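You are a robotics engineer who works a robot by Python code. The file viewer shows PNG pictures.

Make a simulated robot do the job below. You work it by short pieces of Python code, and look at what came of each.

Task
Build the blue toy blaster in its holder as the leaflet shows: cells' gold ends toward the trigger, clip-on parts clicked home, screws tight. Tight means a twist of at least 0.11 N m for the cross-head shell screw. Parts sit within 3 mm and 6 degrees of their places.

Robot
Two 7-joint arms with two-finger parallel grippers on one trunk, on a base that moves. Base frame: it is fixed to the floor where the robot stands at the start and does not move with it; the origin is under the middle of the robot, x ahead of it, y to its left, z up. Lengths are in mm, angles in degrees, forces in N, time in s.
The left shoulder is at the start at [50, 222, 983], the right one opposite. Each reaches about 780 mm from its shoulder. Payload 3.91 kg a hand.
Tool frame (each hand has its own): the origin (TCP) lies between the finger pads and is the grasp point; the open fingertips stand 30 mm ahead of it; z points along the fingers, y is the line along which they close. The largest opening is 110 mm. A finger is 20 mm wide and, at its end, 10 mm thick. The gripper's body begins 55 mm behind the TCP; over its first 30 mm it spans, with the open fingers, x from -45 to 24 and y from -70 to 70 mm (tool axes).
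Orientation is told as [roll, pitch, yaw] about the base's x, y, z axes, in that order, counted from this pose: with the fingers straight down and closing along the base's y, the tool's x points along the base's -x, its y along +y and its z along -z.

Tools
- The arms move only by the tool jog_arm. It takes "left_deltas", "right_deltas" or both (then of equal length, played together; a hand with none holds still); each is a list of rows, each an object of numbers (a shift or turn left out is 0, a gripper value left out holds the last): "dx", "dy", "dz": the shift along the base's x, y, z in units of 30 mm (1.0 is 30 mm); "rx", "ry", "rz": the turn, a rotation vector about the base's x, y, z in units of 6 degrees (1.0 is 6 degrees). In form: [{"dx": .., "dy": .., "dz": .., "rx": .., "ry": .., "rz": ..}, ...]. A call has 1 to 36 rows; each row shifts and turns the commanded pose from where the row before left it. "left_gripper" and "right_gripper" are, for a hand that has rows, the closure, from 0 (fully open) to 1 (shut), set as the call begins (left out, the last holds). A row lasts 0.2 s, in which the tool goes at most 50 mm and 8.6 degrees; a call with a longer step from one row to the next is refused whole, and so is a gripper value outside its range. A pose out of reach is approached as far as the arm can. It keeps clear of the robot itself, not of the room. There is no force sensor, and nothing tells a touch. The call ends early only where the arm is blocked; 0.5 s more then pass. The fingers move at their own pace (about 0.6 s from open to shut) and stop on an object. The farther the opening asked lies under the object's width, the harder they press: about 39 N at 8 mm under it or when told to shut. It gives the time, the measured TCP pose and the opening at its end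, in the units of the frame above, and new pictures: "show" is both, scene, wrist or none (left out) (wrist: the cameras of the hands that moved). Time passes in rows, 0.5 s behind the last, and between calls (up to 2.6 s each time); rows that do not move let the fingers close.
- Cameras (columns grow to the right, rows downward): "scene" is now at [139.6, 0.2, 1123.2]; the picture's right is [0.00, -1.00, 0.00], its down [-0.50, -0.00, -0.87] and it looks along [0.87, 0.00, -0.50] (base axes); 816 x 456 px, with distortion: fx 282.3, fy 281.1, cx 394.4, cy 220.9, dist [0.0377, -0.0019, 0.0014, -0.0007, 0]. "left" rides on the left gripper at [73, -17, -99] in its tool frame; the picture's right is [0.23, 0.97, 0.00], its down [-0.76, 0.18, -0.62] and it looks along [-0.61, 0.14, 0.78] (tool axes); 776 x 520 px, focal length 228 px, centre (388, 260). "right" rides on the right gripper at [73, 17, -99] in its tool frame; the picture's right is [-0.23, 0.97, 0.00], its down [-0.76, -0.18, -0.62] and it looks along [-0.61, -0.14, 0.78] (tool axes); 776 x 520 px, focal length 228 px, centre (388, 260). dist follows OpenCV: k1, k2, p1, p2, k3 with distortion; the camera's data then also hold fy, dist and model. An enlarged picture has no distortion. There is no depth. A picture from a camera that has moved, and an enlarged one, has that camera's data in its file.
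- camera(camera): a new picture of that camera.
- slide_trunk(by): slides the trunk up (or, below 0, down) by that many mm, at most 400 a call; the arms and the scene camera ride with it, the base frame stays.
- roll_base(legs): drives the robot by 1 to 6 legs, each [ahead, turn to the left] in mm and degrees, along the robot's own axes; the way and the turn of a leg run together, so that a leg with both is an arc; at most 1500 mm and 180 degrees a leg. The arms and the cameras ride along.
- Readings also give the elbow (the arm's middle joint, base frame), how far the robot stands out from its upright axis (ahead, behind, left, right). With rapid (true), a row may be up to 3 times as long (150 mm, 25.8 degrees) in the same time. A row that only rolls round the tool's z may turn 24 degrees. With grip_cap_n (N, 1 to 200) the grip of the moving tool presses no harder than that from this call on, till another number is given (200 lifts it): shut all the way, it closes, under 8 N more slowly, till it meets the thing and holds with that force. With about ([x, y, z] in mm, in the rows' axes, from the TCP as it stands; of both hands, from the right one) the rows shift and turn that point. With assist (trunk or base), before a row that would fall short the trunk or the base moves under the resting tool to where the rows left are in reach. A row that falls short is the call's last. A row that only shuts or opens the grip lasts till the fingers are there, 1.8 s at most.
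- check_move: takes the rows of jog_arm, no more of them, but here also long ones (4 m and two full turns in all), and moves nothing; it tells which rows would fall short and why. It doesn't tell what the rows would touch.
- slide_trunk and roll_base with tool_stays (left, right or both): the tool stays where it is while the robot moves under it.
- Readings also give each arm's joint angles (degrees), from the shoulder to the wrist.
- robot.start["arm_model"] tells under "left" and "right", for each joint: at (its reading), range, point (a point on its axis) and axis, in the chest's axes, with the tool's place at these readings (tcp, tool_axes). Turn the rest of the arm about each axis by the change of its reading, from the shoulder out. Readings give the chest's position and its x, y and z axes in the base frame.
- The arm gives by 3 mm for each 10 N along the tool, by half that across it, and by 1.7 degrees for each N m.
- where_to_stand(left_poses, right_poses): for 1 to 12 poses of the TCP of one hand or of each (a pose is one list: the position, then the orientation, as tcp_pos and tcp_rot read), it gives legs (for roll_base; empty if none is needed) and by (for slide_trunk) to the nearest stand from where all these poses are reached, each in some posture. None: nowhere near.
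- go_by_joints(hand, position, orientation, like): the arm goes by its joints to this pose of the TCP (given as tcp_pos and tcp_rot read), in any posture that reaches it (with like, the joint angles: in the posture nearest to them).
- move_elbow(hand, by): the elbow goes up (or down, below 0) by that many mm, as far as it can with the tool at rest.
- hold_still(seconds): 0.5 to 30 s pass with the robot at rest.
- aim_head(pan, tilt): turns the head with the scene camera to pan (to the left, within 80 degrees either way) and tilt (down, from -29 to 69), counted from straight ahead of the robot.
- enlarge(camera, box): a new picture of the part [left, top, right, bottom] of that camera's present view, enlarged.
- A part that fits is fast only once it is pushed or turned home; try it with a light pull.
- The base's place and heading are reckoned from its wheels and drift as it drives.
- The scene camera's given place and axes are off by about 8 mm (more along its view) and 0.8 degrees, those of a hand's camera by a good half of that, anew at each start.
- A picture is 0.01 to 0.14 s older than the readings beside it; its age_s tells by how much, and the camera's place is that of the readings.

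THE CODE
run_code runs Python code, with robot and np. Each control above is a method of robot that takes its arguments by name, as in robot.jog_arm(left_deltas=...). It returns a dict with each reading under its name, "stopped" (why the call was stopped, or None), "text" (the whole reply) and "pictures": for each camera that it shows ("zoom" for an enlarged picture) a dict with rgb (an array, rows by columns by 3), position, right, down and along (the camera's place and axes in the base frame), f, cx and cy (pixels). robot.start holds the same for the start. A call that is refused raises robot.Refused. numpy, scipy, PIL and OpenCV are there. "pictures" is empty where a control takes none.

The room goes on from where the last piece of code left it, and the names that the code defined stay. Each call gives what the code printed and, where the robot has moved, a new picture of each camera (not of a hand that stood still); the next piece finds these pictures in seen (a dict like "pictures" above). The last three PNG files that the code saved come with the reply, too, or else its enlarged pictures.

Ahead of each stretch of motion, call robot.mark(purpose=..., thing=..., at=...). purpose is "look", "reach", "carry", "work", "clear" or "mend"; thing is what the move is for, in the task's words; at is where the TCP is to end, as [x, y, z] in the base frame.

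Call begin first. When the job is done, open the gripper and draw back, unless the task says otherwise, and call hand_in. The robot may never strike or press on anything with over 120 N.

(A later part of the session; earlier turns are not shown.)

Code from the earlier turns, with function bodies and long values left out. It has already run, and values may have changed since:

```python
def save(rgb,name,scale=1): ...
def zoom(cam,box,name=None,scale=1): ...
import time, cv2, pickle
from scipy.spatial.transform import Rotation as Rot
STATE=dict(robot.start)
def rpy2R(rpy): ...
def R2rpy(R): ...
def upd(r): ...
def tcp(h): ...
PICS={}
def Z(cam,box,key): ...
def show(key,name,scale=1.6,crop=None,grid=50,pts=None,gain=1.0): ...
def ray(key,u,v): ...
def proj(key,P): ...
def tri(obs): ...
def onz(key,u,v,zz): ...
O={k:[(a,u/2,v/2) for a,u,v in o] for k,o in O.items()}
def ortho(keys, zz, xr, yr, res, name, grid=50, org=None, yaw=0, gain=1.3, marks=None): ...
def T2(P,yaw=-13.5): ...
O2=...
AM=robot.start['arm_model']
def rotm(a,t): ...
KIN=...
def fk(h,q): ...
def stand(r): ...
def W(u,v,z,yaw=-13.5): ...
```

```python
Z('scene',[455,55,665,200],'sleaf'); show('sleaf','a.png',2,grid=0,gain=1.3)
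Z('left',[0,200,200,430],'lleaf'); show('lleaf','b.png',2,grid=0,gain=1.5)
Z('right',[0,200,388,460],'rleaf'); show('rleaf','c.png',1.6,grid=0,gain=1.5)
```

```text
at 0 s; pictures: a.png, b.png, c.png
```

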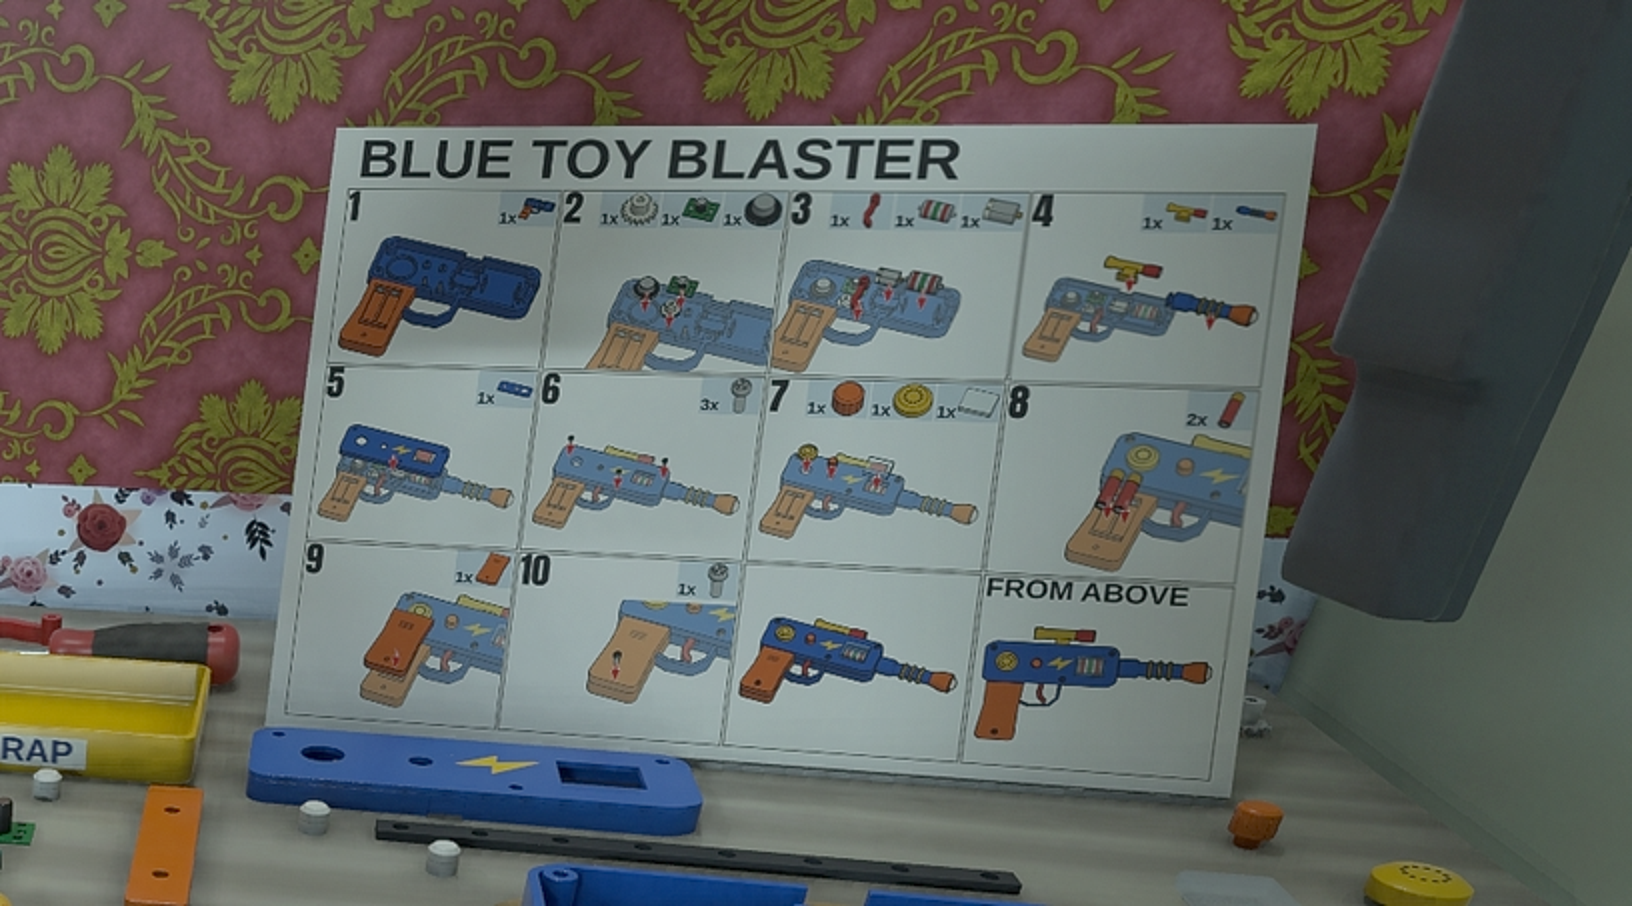

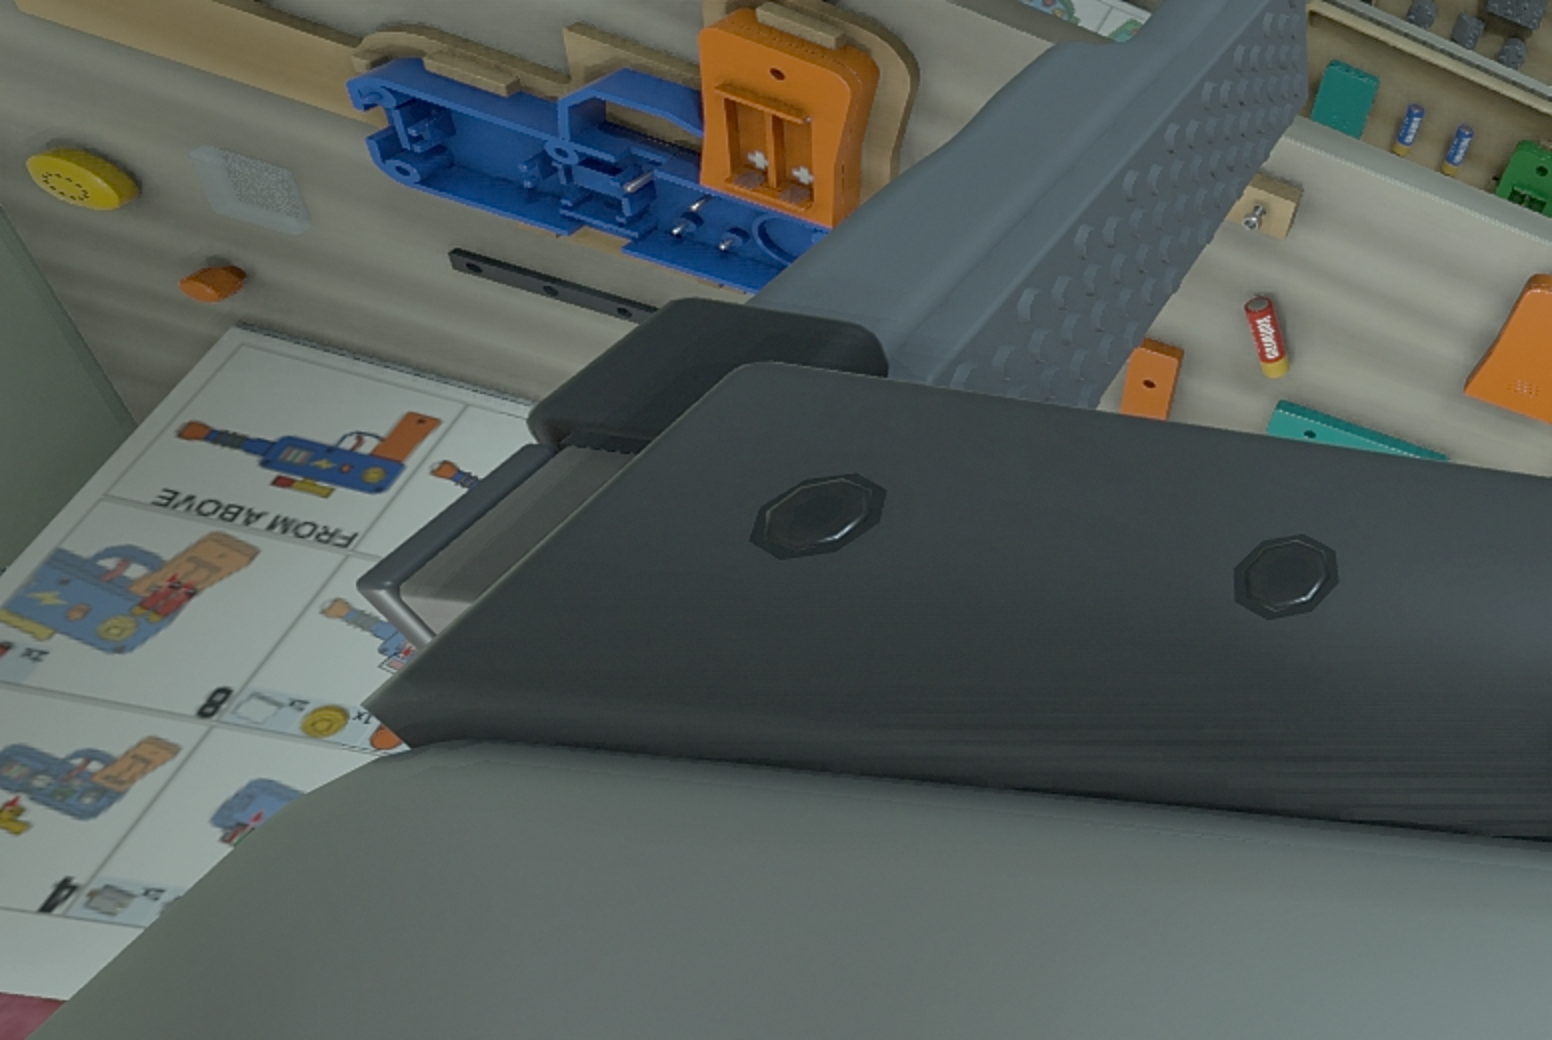

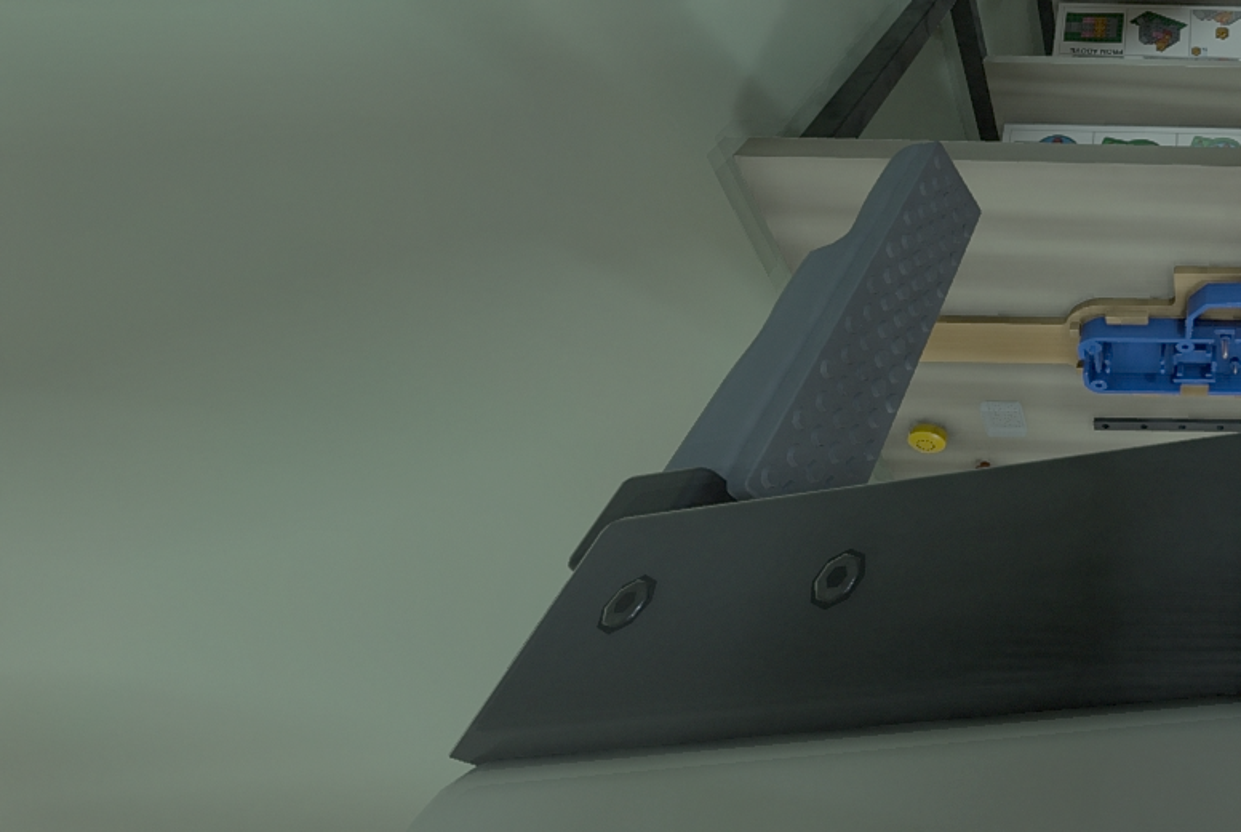

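```python
from scipy.optimize import least_squares
z=PICS['sleaf']; K=np.array([[z['f'],0,z['cx']],[0,z['f'],z['cy']],[0,0,1]])
img=np.array([[337,128],[1317,124],[1230,797],[264,727]])/2
obj=np.array([[0,297,0],[420,297,0],[420,0,0],[0,0,0]],float)
ok,rv,tv=cv2.solvePnP(obj,img,K,None,flags=cv2.SOLVEPNP_ITERATIVE)
Rm=cv2.Rodrigues(rv)[0]; Pw=(z['R']@(Rm@obj.T+tv)).T+z['p']
print(Pw,[T2(p) for p in Pw],proj('sleaf',Pw)-img)
for n,o in {'BR':[('sleaf',1230,797),('lleaf',234,326)],'FA':[('sleaf',981,572),('lleaf',348,556)],'c8':[('sleaf',1006,381),('lleaf',213,724)],'cap':[('sleaf',1426,874),('lleaf',66,186)]}.items():
    X,e=tri([(a,u/2,v/2) for a,u,v in o]); print(n,T2(X),e)
print(T2(onz('lleaf',0/2,210/2,812)),T2(onz('lleaf',135/2,425/2,812)))
# the hand seen by the scene camera
Z('scene',[100,0,350,90],'h1'); show('h1','a.png',1.6,grid=0,gain=1.6)
Z('scene',[620,0,816,170],'h2'); show('h2','b.png',1.6,grid=0,gain=1.6)
```

```text
[[1125.99 -262.15 1076.01]
 [1021.45 -668.89 1081.94]
 [ 882.18 -636.89  821.58]
 [ 986.72 -230.15  815.65]] [array([1156.08,    7.95, 1076.01]), array([1149.38, -411.95, 1081.94]), array([1006.48, -413.35,  821.58]), array([1013.18,    6.56,  815.65])] [[-1.1  -0.07]
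 [ 0.72  0.81]
 [-0.21 -0.63]
 [ 0.52 -0.14]]
BR [ 980.34 -397.06  826.47] [4.84 4.84]
FA [1034.2  -293.71  904.74] [2.99 2.99]
c8 [1070.85 -292.04  980.4 ] [2.93 2.93]
cap [ 885.22 -423.13  835.25] [4.59 4.59]
[ 949.74 -485.7   812.  ] [1129.92 -491.72  812.  ]
at 0 s; pictures: a.png, b.png
```

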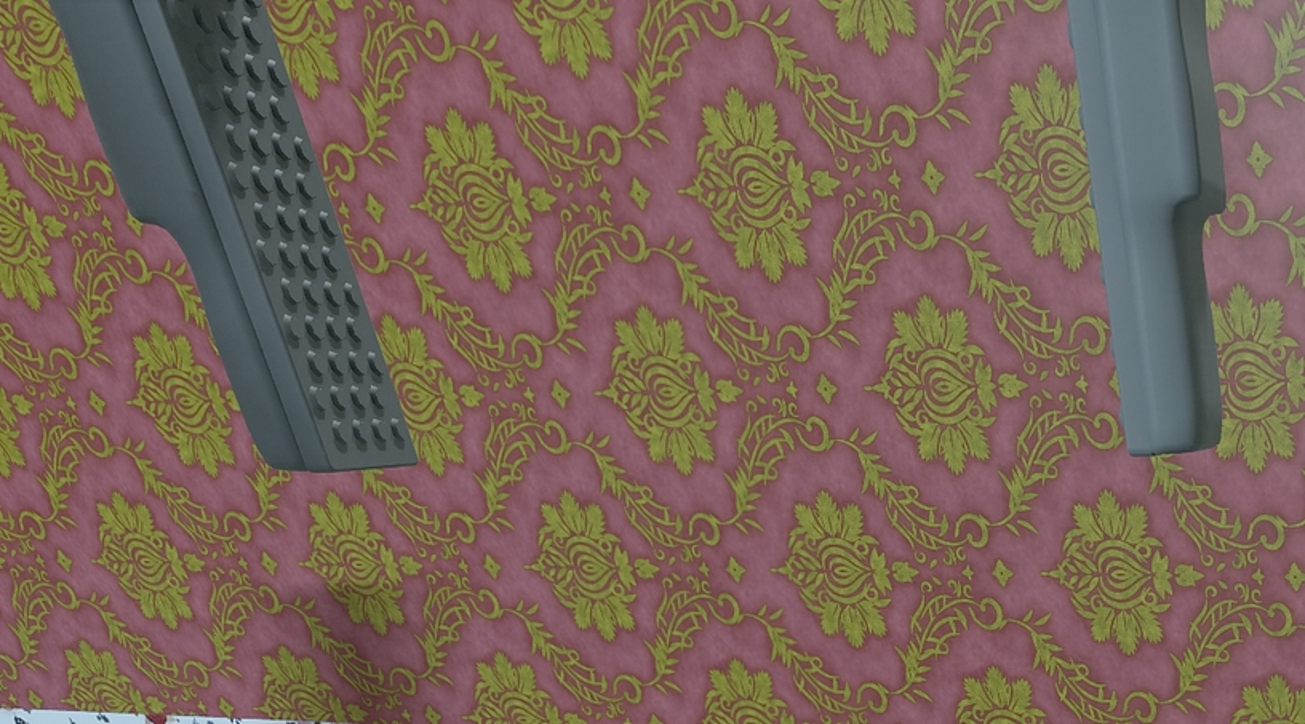

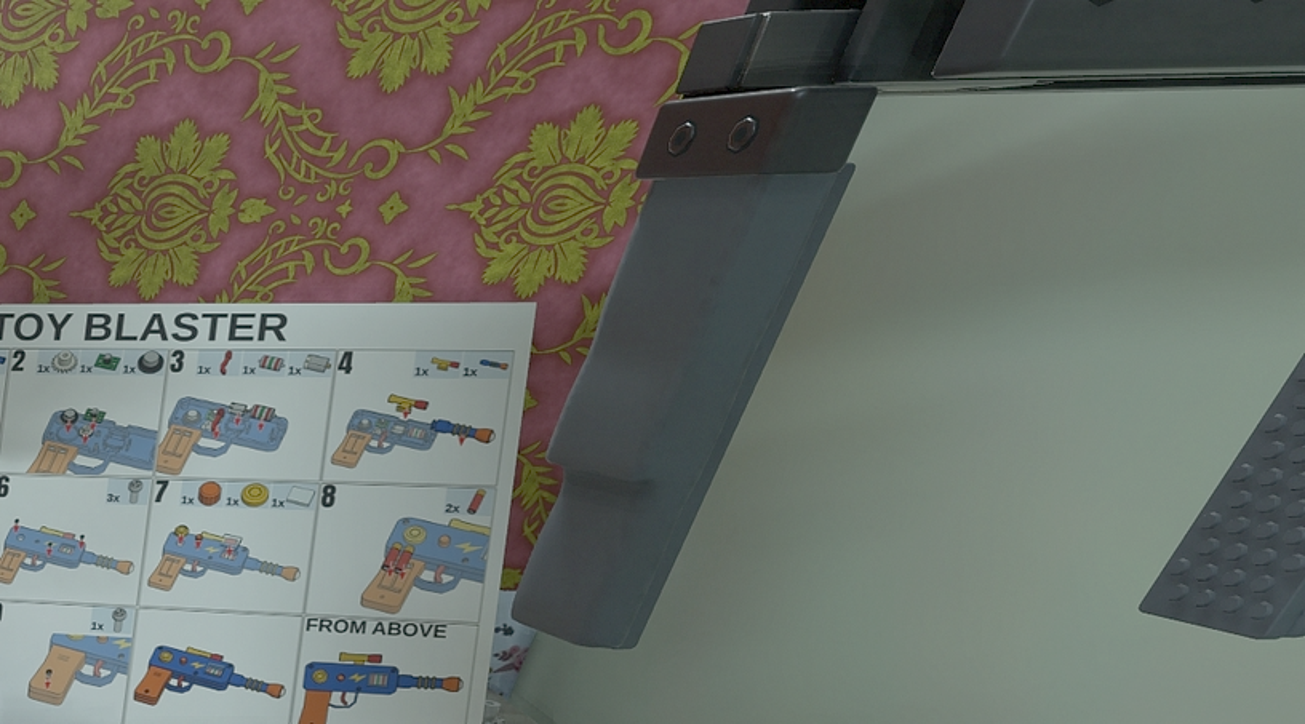

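```python
Z('right',[250,190,540,290],'rf0'); show('rf0','a.png',2,crop=(0,120,776,400),grid=0,gain=1.8)
Z('left',[240,170,520,290],'lf0'); show('lf0','b.png',2,crop=(0,80,776,420),grid=0,gain=1.8)
for h,k in(('right','rf0'),('left','lf0')):
    p,R=tcp(h); print(h,[ (sx,sy,(proj(k,p+R@np.array([10*sx,55*sy,30]))*2).round(0)) for sx in(1,-1) for sy in(1,-1)])
for h,k in(('right','h2'),('left','h1')):
    p,R=tcp(h); print(h,[ (sx,sy,(proj(k,p+R@np.array([10*sx,55*sy,30]))*1.6).round(0)) for sx in(1,-1) for sy in(1,-1)])
```

```text
right [(1, 1, array([1208.,  274.])), (1, -1, array([276., 472.])), (-1, 1, array([1207.,  432.])), (-1, -1, array([346., 599.]))]
left [(1, 1, array([1296.,  525.])), (1, -1, array([331., 319.])), (-1, 1, array([1225.,  657.])), (-1, -1, array([333., 482.]))]
right [(1, 1, array([605., 698.])), (1, -1, array([1219.,  698.])), (-1, 1, array([523., 664.])), (-1, -1, array([1093.,  664.]))]
left [(1, 1, array([264., 481.])), (1, -1, array([1069.,  481.])), (-1, 1, array([361., 473.])), (-1, -1, array([1105.,  473.]))]
at 0 s; pictures: a.png, b.png
```

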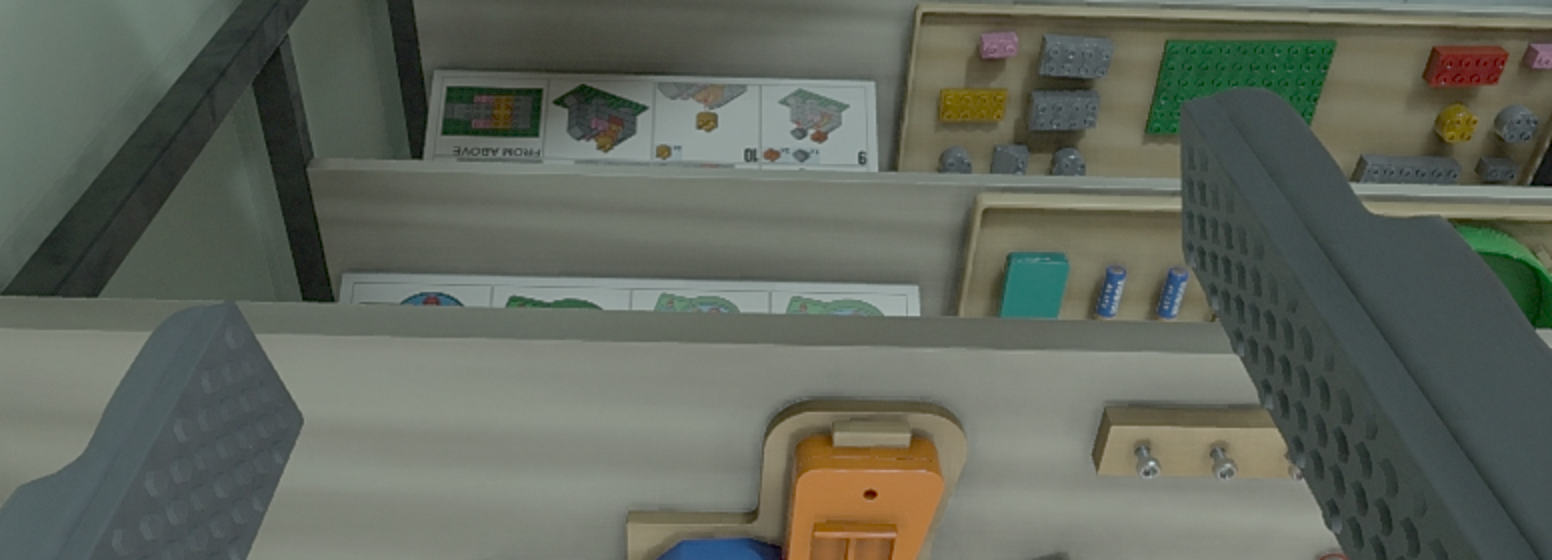

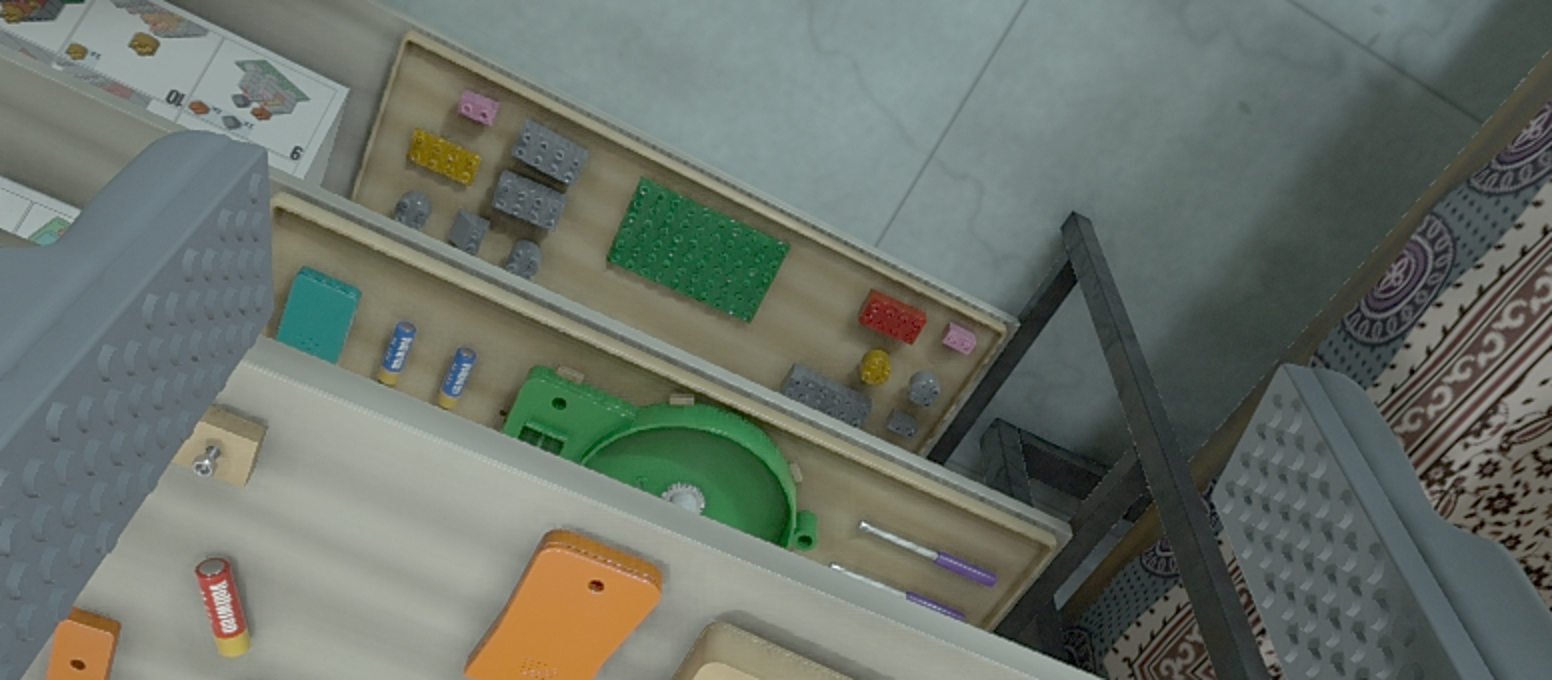

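```python
SRC=r'''
from scipy.optimize import least_squares
from scipy.sparse import lil_matrix
CAL={c:np.zeros(6) for c in('scene','left','right')}   # rotvec(rad), t(mm) in camera axes
STANDS={0:np.zeros(3)}; STANDC={0:np.zeros(2)}; CUR=[0]   # correction of odometry: dx,dy,dyaw(deg) about the stand centre
GRP={}      # per rest pose & camera: small pose noise
OBS=[]; TOBS=[]; PTS={}; PRI={}; SAMEZ=[]; DIST=[]; TPTS={}; TPRI={}
def standT(s,v=None):
    v=STANDS[s] if v is None else v
    Rz=Rot.from_euler('z',v[2],degrees=True).as_matrix(); c=np.r_[STANDC[s],0]
    return Rz,c-Rz@c+np.r_[v[:2],0]
def campose(z,cal=None,sv=None,g=None,world=True):
    cal=CAL[z['cam']] if cal is None else cal
    if g is None: g=GRP.get(z['grp'],np.zeros(6))
    R=z['R0']@Rot.from_rotvec(cal[:3]+g[:3]).as_matrix(); p=z['p0']+z['R0']@(cal[3:]+g[3:])
    if world:
        Rz,t=standT(z['stand'],sv); return Rz@R,Rz@p+t
    return R,p
def refresh():
    for z in PICS.values(): z['R'],z['p']=campose(z)
def reg(z,cam,key):
    z['cam']=cam; R=np.array([z['right'],z['down'],z['along']]).T
    u,s,vt=np.linalg.svd(R); z['R0']=u@vt; z['p0']=np.array(z['position'],float)
    z.setdefault('state',{k:v for k,v in STATE.items() if k not in('pictures','text','arm_model')})
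    z.setdefault('stand',CUR[0]); z['grp']=(cam,z['state']['t'])
    z['R'],z['p']=campose(z); PICS[key]=z; return z
def Z(cam,box,key):
    r=robot.enlarge(camera=cam,box=[float(b) for b in box])
    z=dict(r['pictures']['zoom']); z['box']=box
    return reg(z,cam,key)
def add(name,*obs,s=2.0,sig=0.7):
    for k,u,v in obs: OBS.append((name,k,u/s,v/s,sig))
def ba(verbose=True):
    names=sorted({o[0] for o in OBS}); cams=list(CAL); sts=[s for s in STANDS if s!=0]
    grps=sorted({PICS[o[1]]['grp'] for o in OBS+TOBS}); tn=sorted({o[0][1] for o in TOBS})
    idx={};x0=[]
    def reg_(k,v): idx[k]=slice(len(x0),len(x0)+len(v)); x0.extend(v)
    for c in cams: reg_(('c',c),CAL[c])
    for s in sts: reg_(('s',s),STANDS[s])
    for g in grps: reg_(('g',g),GRP.get(g,np.zeros(6)))
    for n in names:
        if n not in PTS:
            oo=[(k,u,v) for m,k,u,v,_ in OBS if m==n]
            PTS[n]=tri(oo)[0] if len({PICS[o[0]]['grp'] for o in oo})>1 else onz(*oo[0],820)
        reg_(('p',n),PTS[n])
    for n in tn: reg_(('t',n),TPTS.get(n,TPRI[n][0]))
    x0=np.array(x0,float)
    keys=sorted({o[1] for o in OBS+TOBS})
    def res(x,sp=None):
        out=[];P={};PL={}
        def put(v,deps):
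            if sp is not None: sp.append((len(out),len(v),deps))
            out.extend(v)
        for k in keys:
            z=PICS[k]; sv=x[idx[('s',z['stand'])]] if z['stand'] else np.zeros(3)
            PL[k]=campose(z,x[idx[('c',z['cam'])]],sv,x[idx[('g',z['grp'])]],False)
            Rz,t=standT(z['stand'],sv); P[k]=(Rz@PL[k][0],Rz@PL[k][1]+t)
        for n,k,u,v,sg in OBS:
            z=PICS[k];R,p=P[k];q=(x[idx[('p',n)]]-p)@R
            put([(z['cx']+z['f']*q[0]/q[2]-u)/sg,(z['cy']+z['f']*q[1]/q[2]-v)/sg],[('c',z['cam']),('s',z['stand']),('g',z['grp']),('p',n)])
        for (h,n),k,u,v,sg in TOBS:
            z=PICS[k];R,p=PL[k];st=z['state'];tp=x[idx[('t',n)]].copy()
            if TPRI[n][2]: tp[1]+=TPRI[n][2]*st[h+'_width']/2
            q=(np.array(st[h+'_tcp_pos'])+rpy2R(st[h+'_tcp_rot'])@tp-p)@R
            put([(z['cx']+z['f']*q[0]/q[2]-u)/sg,(z['cy']+z['f']*q[1]/q[2]-v)/sg],[('c',z['cam']),('g',z['grp']),('t',n)])
        for c in cams:
            a,b=(0.8,8) if c=='scene' else (0.5,5)
            put(x[idx[('c',c)]]/np.r_[[np.radians(a)]*3,b,b,b*1.3],[('c',c)])
        for s in sts: put(x[idx[('s',s)]]/np.array([15,15,2.]),[('s',s)])
        for g in grps: put(x[idx[('g',g)]]/np.r_[[np.radians(GS[0])]*3,[GS[1]]*3],[('g',g)])
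        for n in tn: put((x[idx[('t',n)]]-TPRI[n][0])/TPRI[n][1],[('t',n)])
        for n in names:
            m,sg=PRI.get(n,(PTS[n],300.)); put((x[idx[('p',n)]]-m)/sg,[('p',n)])
        for a,b,sg in SAMEZ:
            if a in names and b in names: put([(x[idx[('p',a)]][2]-x[idx[('p',b)]][2])/sg],[('p',a),('p',b)])
        for a,b,d,sg in DIST:
            if a in names and b in names: put([(np.linalg.norm(x[idx[('p',a)]]-x[idx[('p',b)]])-d)/sg],[('p',a),('p',b)])
        return np.array(out)
    sp=[];r0=res(x0,sp);S=lil_matrix((len(r0),len(x0)),dtype=int)
    for i,n,deps in sp:
        for d in deps:
            if d in idx: S[i:i+n,idx[d]]=1
    from scipy.optimize._numdiff import approx_derivative,group_columns
    S=S.tocsr(); gr=group_columns(S); x=x0.copy(); nob=2*(len(OBS)+len(TOBS))
    for it in range(25):
        r=res(x); J=approx_derivative(res,x,method='2-point',abs_step=1e-6,f0=r,sparsity=(S,gr)).toarray()
        w=np.ones(len(r)); w[:nob]=1/np.sqrt(1+(r[:nob]/2.5)**2)
        Jw=J*w[:,None]; H=Jw.T@Jw; dx=-np.linalg.solve(H+1e-9*np.eye(len(x)),Jw.T@(r*w)); x+=dx
        if np.abs(dx).max()<3e-3: break
    r=res(x); sd=np.sqrt(np.diag(np.linalg.inv(H)))
    for k,sl in idx.items():
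        {'c':CAL,'s':STANDS,'g':GRP,'p':PTS,'t':TPTS}[k[0]][k[1]]=x[sl].copy()
    SD.clear(); SD.update({k:sd[sl] for k,sl in idx.items()})
    refresh()
    if verbose:
        print('rms',np.sqrt(np.mean(r[:nob]**2)).round(2),'it',it)
        for c in cams: print(c,np.degrees(CAL[c][:3]),CAL[c][3:],'sd',np.degrees(SD[('c',c)][:3]),SD[('c',c)][3:])
        for s in sts: print('stand',s,STANDS[s],SD[('s',s)])
        for i,o in enumerate(OBS+TOBS):
            if np.hypot(*r[2*i:2*i+2])>3: print(' bad',o[0],o[1],r[2*i:2*i+2]*o[4])
SD={}; GS=[0.07,0.3]
'''
exec(SRC)
for k,z in list(PICS.items()): reg(z,z['cam'],k)
for n,o in O.items(): add(n,*o,s=1)
for n in('tray1R','tray1L','tray2R','tray2L','shelf1R'): add(n,*O2[n],sig=1.5)
add('lBR',('sleaf',1230,797),('lleaf',234,326));add('lFA',('sleaf',981,572),('lleaf',348,556));add('lc8',('sleaf',1006,381),('lleaf',213,724))
add('capTop',('sleaf',1426,874),('lleaf',66,186))
add('lTL',('sleaf',337,128));add('lTR',('sleaf',1317,124));add('lBL',('sleaf',264,727))
for n,P in zip(('lTL','lTR','lBR','lBL'),Pw): PTS[n]=P
add('plateA',('sl',446,640),('rf0',1335,41+240),('lf0',789,243+160),sig=1.2)
add('plateB',('sl',546,657),('rf0',1165,41+240),('lf0',641,178+160),sig=1.2)
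add('tile2',('rl',1175,318)); PTS['tile2']=onz('rl',1175/2,318/2,0)
for sx in(1,-1):
    for sy in(1,-1): TPRI['f%d%d'%(sx,sy)]=(np.array([9.5*sx,0,29.5]),np.array([0.7,0.4,1.0]),sy)
def addt(h,n,k,u,v,s=2,sig=1.5): TOBS.append(((h,n),k,u/s,v/s,sig))
addt('right','f11','rf0',1182,346);addt('right','f1-1','rf0',233,543);addt('right','f-11','rf0',1183,502);addt('right','f-1-1','rf0',303,660)
addt('left','f11','lf0',1283,524);addt('left','f1-1','lf0',266,310);addt('left','f-11','lf0',1212,652);addt('left','f-1-1','lf0',272,472)
addt('left','f11','h1',330,471,1.6);addt('left','f-11','h1',417,463,1.6);addt('left','f1-1','h1',1130,455,1.6)
addt('right','f11','h2',637,646,1.6,2.5);addt('right','f-1-1','h2',1139,609,1.6)
SAMEZ+= [('strip1','strip2',.2),('strip1','strip3',.2),('ohole','teal',.3),('screw1','screw4',.5),('screw3','screw4',.5),('bossMid','bossFront',.2),('bossMid','bossRear',.2),('plusL','plusR',.2),('lTL','lTR',.3),('lBL','lBR',.3),('tray1R','tray1L',2),('tray2R','tray2L',2)]
DIST+=[('lTL','lTR',420,3),('lBL','lBR',420,3),('lTL','lBL',297,3),('lTR','lBR',297,3),('lTL','lBR',514.4,3),('lTR','lBL',514.4,3)]
ba()
for n in PTS: print(n,T2(PTS[n]),SD[('p',n)])
print(TPTS)
```

```text
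rms 0.46 it 9
scene [-0.15 -0.45  0.88] [-6.47  4.81 -2.81] sd [0.28 0.14 0.1 ] [0.93 1.24 0.75]
left [0.28 0.06 0.2 ] [3.67 0.96 5.32] sd [0.27 0.14 0.12] [0.5  0.83 0.76]
right [-0.2   0.25  0.36] [ 3.33 -8.27  1.75] sd [0.28 0.15 0.14] [0.56 0.87 0.76]
lTL [1151.1    12.18 1065.88] [5.74 2.27 3.57]
lTR [1141.96 -405.83 1065.86] [3.42 2.75 3.54]
lBR [ 994.16 -402.32  806.22] [3.44 3.36 3.34]
lBL [1005.79   16.63  806.22] [4.95 2.04 3.35]
tile2 [386.19 512.63   4.82] [ 46.85 142.95 259.64]
bossFront [ 794.42 -264.87  829.96] [2.35 1.97 2.35]
bossMid [ 749.56 -197.16  829.99] [2.1  1.59 2.33]
bossRear [797.88 -94.11 829.97] [2.57 1.4  2.34]
capTop [ 897.12 -429.29  815.37] [3.64 4.14 3.24]
cellend [724.74 100.6  806.99] [2.62 0.95 2.42]
griphole [ 660.23 -106.47  829.51] [1.68 1.01 1.8 ]
hcorner [ 695.6  -203.07  809.76] [1.94 1.45 2.07]
lFA [1043.26 -294.07  889.31] [4.93 4.01 3.63]
lc8 [1082.93 -293.96  965.44] [5.03 3.98 3.52]
ohole [809.53  55.81 811.02] [2.66 1.16 2.64]
plateA [786.84 399.11  90.46] [ 8.66  3.34 12.9 ]
plateB [790.76 244.32  87.09] [ 8.06  2.29 12.39]
plusL [ 721.19 -103.66  823.72] [1.94 1.18 2.07]
plusR [ 720.35 -121.59  823.74] [1.93 1.22 2.07]
screw1 [654.94  91.15 824.98] [1.98 0.78 1.86]
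screw3 [653.26  31.09 824.91] [1.89 0.83 1.86]
screw4 [652.56   1.28 824.85] [1.81 0.85 1.84]
shelf1R [ 737.06 -447.33  425.36] [ 8.13  9.69 13.61]
strip1 [ 881.67 -272.68  807.66] [3.04 2.48 2.94]
strip2 [ 882.47 -239.75  807.65] [3.07 2.34 2.94]
strip3 [ 883.2  -206.94  807.66] [3.1  2.19 2.94]
teal [810.88 146.47 811.01] [2.91 1.07 2.65]
tray1L [760.61 631.86 446.79] [10.29  7.84  9.91]
tray1R [754.78   9.87 446.57] [7.94 2.87 9.9 ]
tray2L [756.   623.43 120.63] [12.59  9.17 17.03]
tray2R [748.1    8.67 120.53] [ 9.94  3.61 17.03]
{'f-1-1': array([-9.31, -0.31, 29.4 ]), 'f-11': array([-9.6 ,  0.27, 29.24]), 'f1-1': array([ 9.37, -0.47, 29.58]), 'f11': array([ 9.46,  0.45, 29.41])}
at 0 s; pictures: none, as the robot has not moved
```

```python
YAW=-15.0
def T2(P):
    c,s=np.cos(np.radians(YAW)),np.sin(np.radians(YAW)); P=np.asarray(P,float); return np.array([c*P[0]+s*P[1],-s*P[0]+c*P[1],P[2]])
def W(u,v,z):
    c,s=np.cos(np.radians(YAW)),np.sin(np.radians(YAW)); return np.array([c*u-s*v,s*u+c*v,z])
for n,(u,v,zz) in dict(gearbase=(490,550,806),geartop=(484,476,822),edge1=(545,465,803),edge2=(820,678,803),corner=(485,425,803)).items():
    print(n,T2(onz('sg',u/1.5,v/1.5,zz)))
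for n in('lTL','lTR','lBR','lBL','capTop'): print(n,T2(PTS[n]))
for n,(u,v) in dict(wallA=(327,40),wallB=(360,290),wallC=(397,540),legR=(420,528),tile1=(525,296),tile3=(540,620),tile4=(512,5)).items(): print(n,T2(onz('rl',u/2,v/2,0)))
print(T2(onz('lleaf',0/2,210/2,803)),T2(onz('lleaf',135/2,425/2,803)),T2(onz('rl',50,420,803)))
ortho(['sw','sA','sC','sB','sg'],806,(550,1300),(-560,700),0.8,'a.png',grid=50,yaw=YAW)
```

```text
gearbase [1103.69 -421.83  806.  ]
geartop [1100.47 -414.21  822.  ]
edge1 [1172.73 -458.21  803.  ]
edge2 [1049.2  -456.74  803.  ]
corner [1199.14 -456.82  803.  ]
lTL [1150.38   42.31 1065.88]
lTR [1152.19 -375.8  1065.86]
lBR [1004.35 -376.16  806.22]
lBL [1005.01   42.96  806.22]
capTop [ 908.05 -405.66  815.37]
wallA [ 168.29 -469.43    0.  ]
wallB [ 375.37 -474.86    0.  ]
wallC [ 661.99 -476.64    0.  ]
legR [ 644.72 -441.25    0.  ]
tile1 [ 375.18 -276.14    0.  ]
tile3 [ 772.91 -276.29    0.  ]
tile4 [ 137.74 -275.57    0.  ]
[ 962.13 -458.74  803.  ] [1140.83 -458.84  803.  ] [ 612.24 -455.09  803.  ]
at 0 s; pictures: a.png
```

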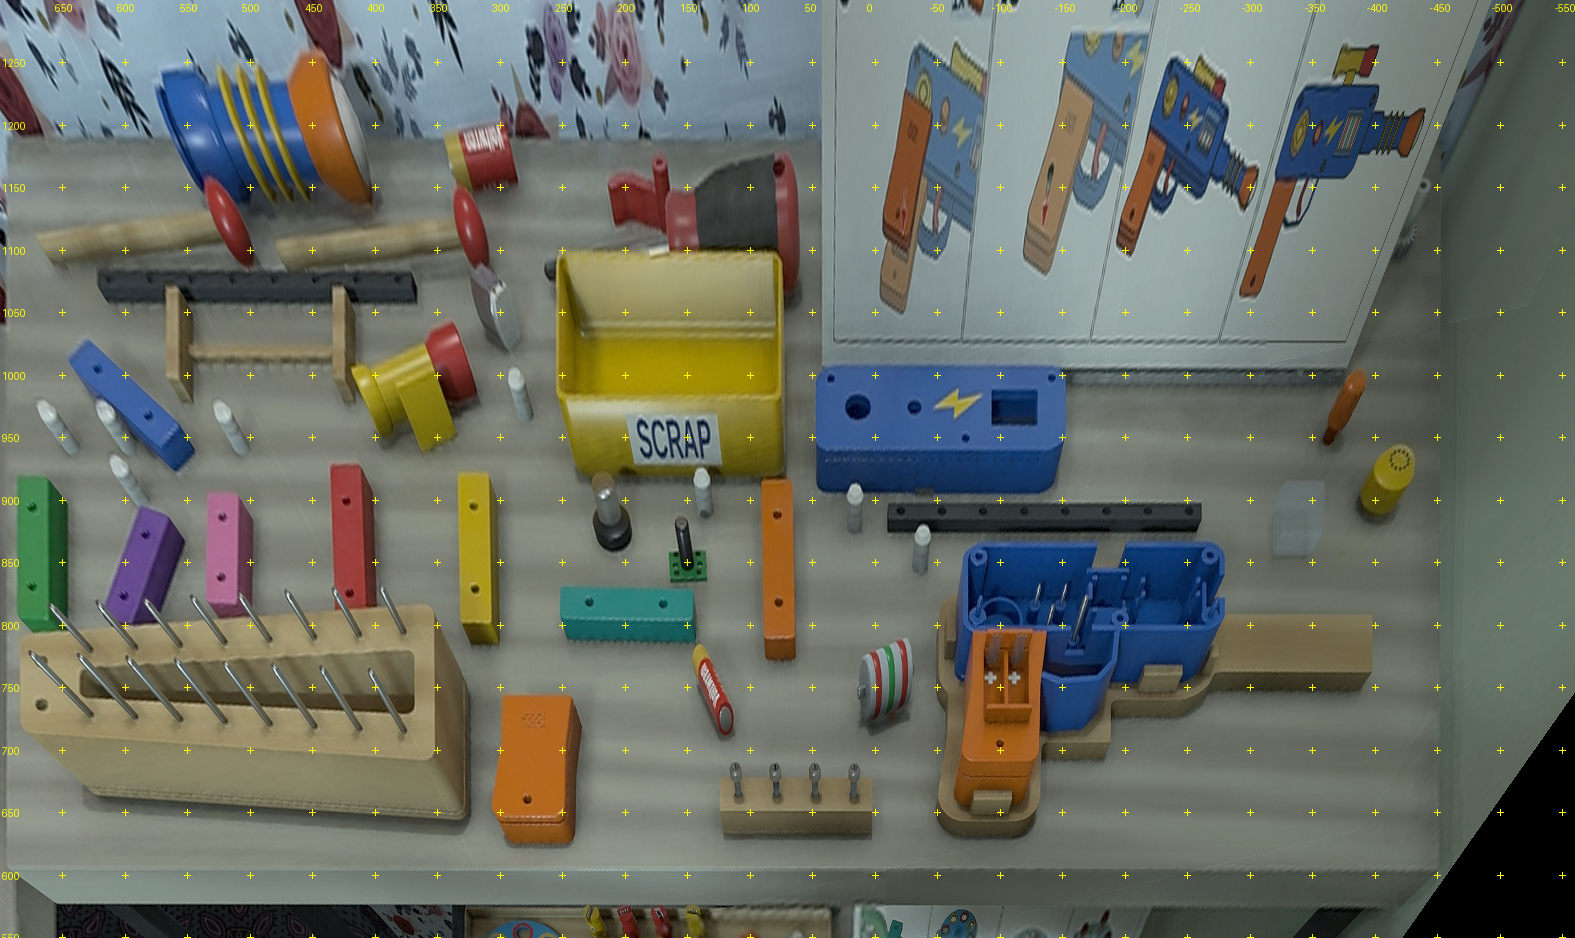

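```python
def newstand():
    s=max(STANDS)+1; STANDC[s]=np.array(STATE['robot x, y, heading'][:2]); STANDS[s]=np.zeros(3); CUR[0]=s
    return s
def brief(r):
    upd(r); 
    print('t',r.get('t'),'stopped',r.get('stopped'))
    for h in('left','right'):
        print(h,T2(STATE[h+'_tcp_pos']),STATE[h+'_tcp_rot'],'w',STATE[h+'_width'],'q',STATE[h+'_joint angles'],'elb',T2(STATE[h+'_elbow']))
    return r
robot.mark(purpose='reach',thing='the blaster parts on the table',at=[790,-330,1160])
r=robot.roll_base(legs=[[436,-10]]); upd(r); print(r['text'])
r=robot.slide_trunk(by=70); upd(r)
r=robot.aim_head(pan=-15,tilt=45); upd(r); print(r['text'])
newstand()
```

```text
t: 2.8
left_tcp_pos: [836.5, 10.4, 1141.5]
left_tcp_rot: [0.0, 0.0, -10.1]
left_width: 110.1
left_joint angles: [140.1, 23.9, -96.7, 73.3, -48.1, 115.2, -123.6]
left_elbow: [722.3, 235.9, 1197.8]
right_tcp_pos: [750.0, -359.8, 1080.0]
right_tcp_rot: [0.0, -0.1, -10.1]
right_width: 110.0
right_joint angles: [-15.7, 138.9, 43.4, 94.6, -41.1, 100.3, -144.7]
right_elbow: [492.2, -469.0, 1201.0]
trunk travel left (down, up): [-225.0, 257.0]
robot x, y, heading: [440.7, -39.9, -10.0]
stands out: [433.0, 293.0, 391.0, 483.0]
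chest position: [436.3, -41.4, 983.0]
chest axes: [[0.9844, -0.1758, 0.0], [0.1758, 0.9844, -0.0001], [0.0001, 0.0001, 1.0]]
head pan, tilt: [0.1, 29.8]
t: 5.4
left_tcp_pos: [838.6, 9.5, 1210.7]
left_tcp_rot: [0.0, 0.0, -10.1]
left_width: 110.1
left_joint angles: [140.2, 23.9, -96.9, 73.2, -48.0, 115.1, -123.7]
left_elbow: [720.8, 236.3, 1268.9]
right_tcp_pos: [749.5, -357.3, 1150.4]
right_tcp_rot: [0.0, -0.1, -10.1]
right_width: 110.0
right_joint angles: [-15.6, 138.9, 43.3, 94.5, -41.0, 100.3, -144.8]
right_elbow: [493.2, -464.0, 1277.5]
trunk travel left (down, up): [-295.0, 187.0]
robot x, y, heading: [438.6, -41.2, -10.1]
stands out: [433.0, 293.0, 391.0, 482.0]
chest position: [437.4, -42.0, 1052.9]
chest axes: [[0.9844, -0.1759, 0.0], [0.1759, 0.9844, 0.0], [0.0, 0.0, 1.0]]
head pan, tilt: [-15.0, 45.0]
at 5 s; pictures: scene, right, left
```

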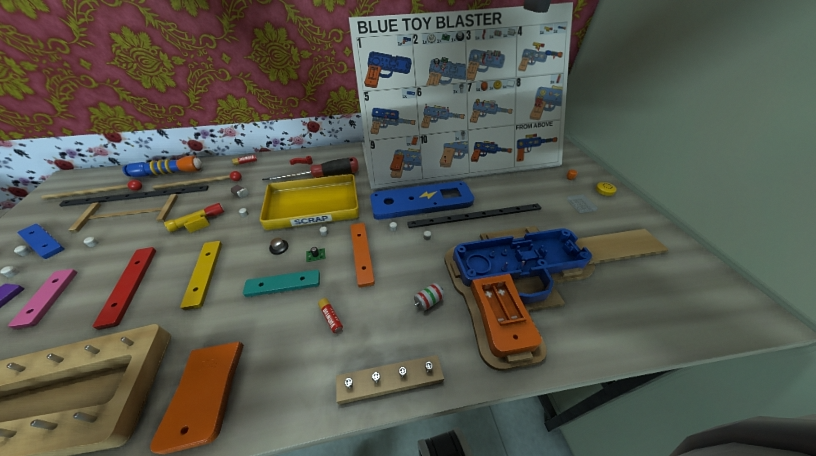

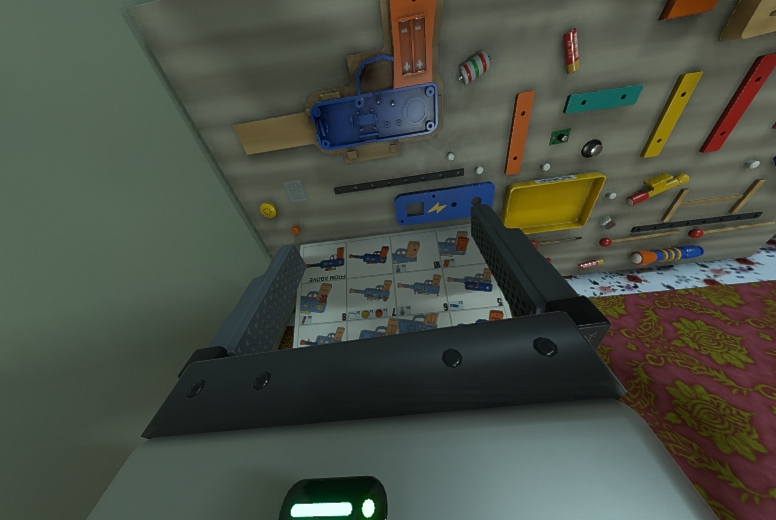

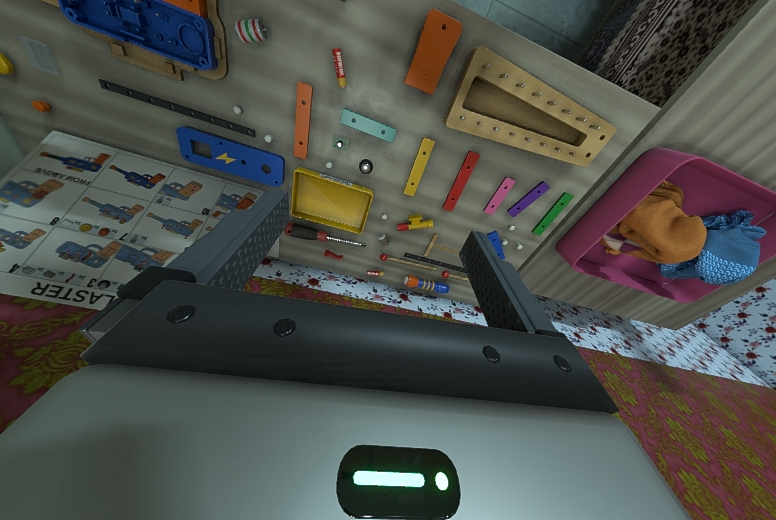

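```python
Z('scene',[450,215,600,300],'s1'); show('s1','a.png',2,grid=0,gain=1.5)
Z('right',[305,70,445,165],'r1'); show('r1','b.png',2,grid=0,gain=1.5)
Z('left',[50,0,240,100],'l1'); show('l1','c.png',2,grid=0,gain=1.5)
for k in('s1','r1','l1'): print(PICS[k]['p0'],PICS[k]['f'])
```

```text
[ 556.7  -86.5 1167.9] 1503.1
[ 681.  -327.7 1248.3] 1249.9
[ 762.4    7.  1310. ] 932.6
at 5 s; pictures: a.png, b.png, c.png
```

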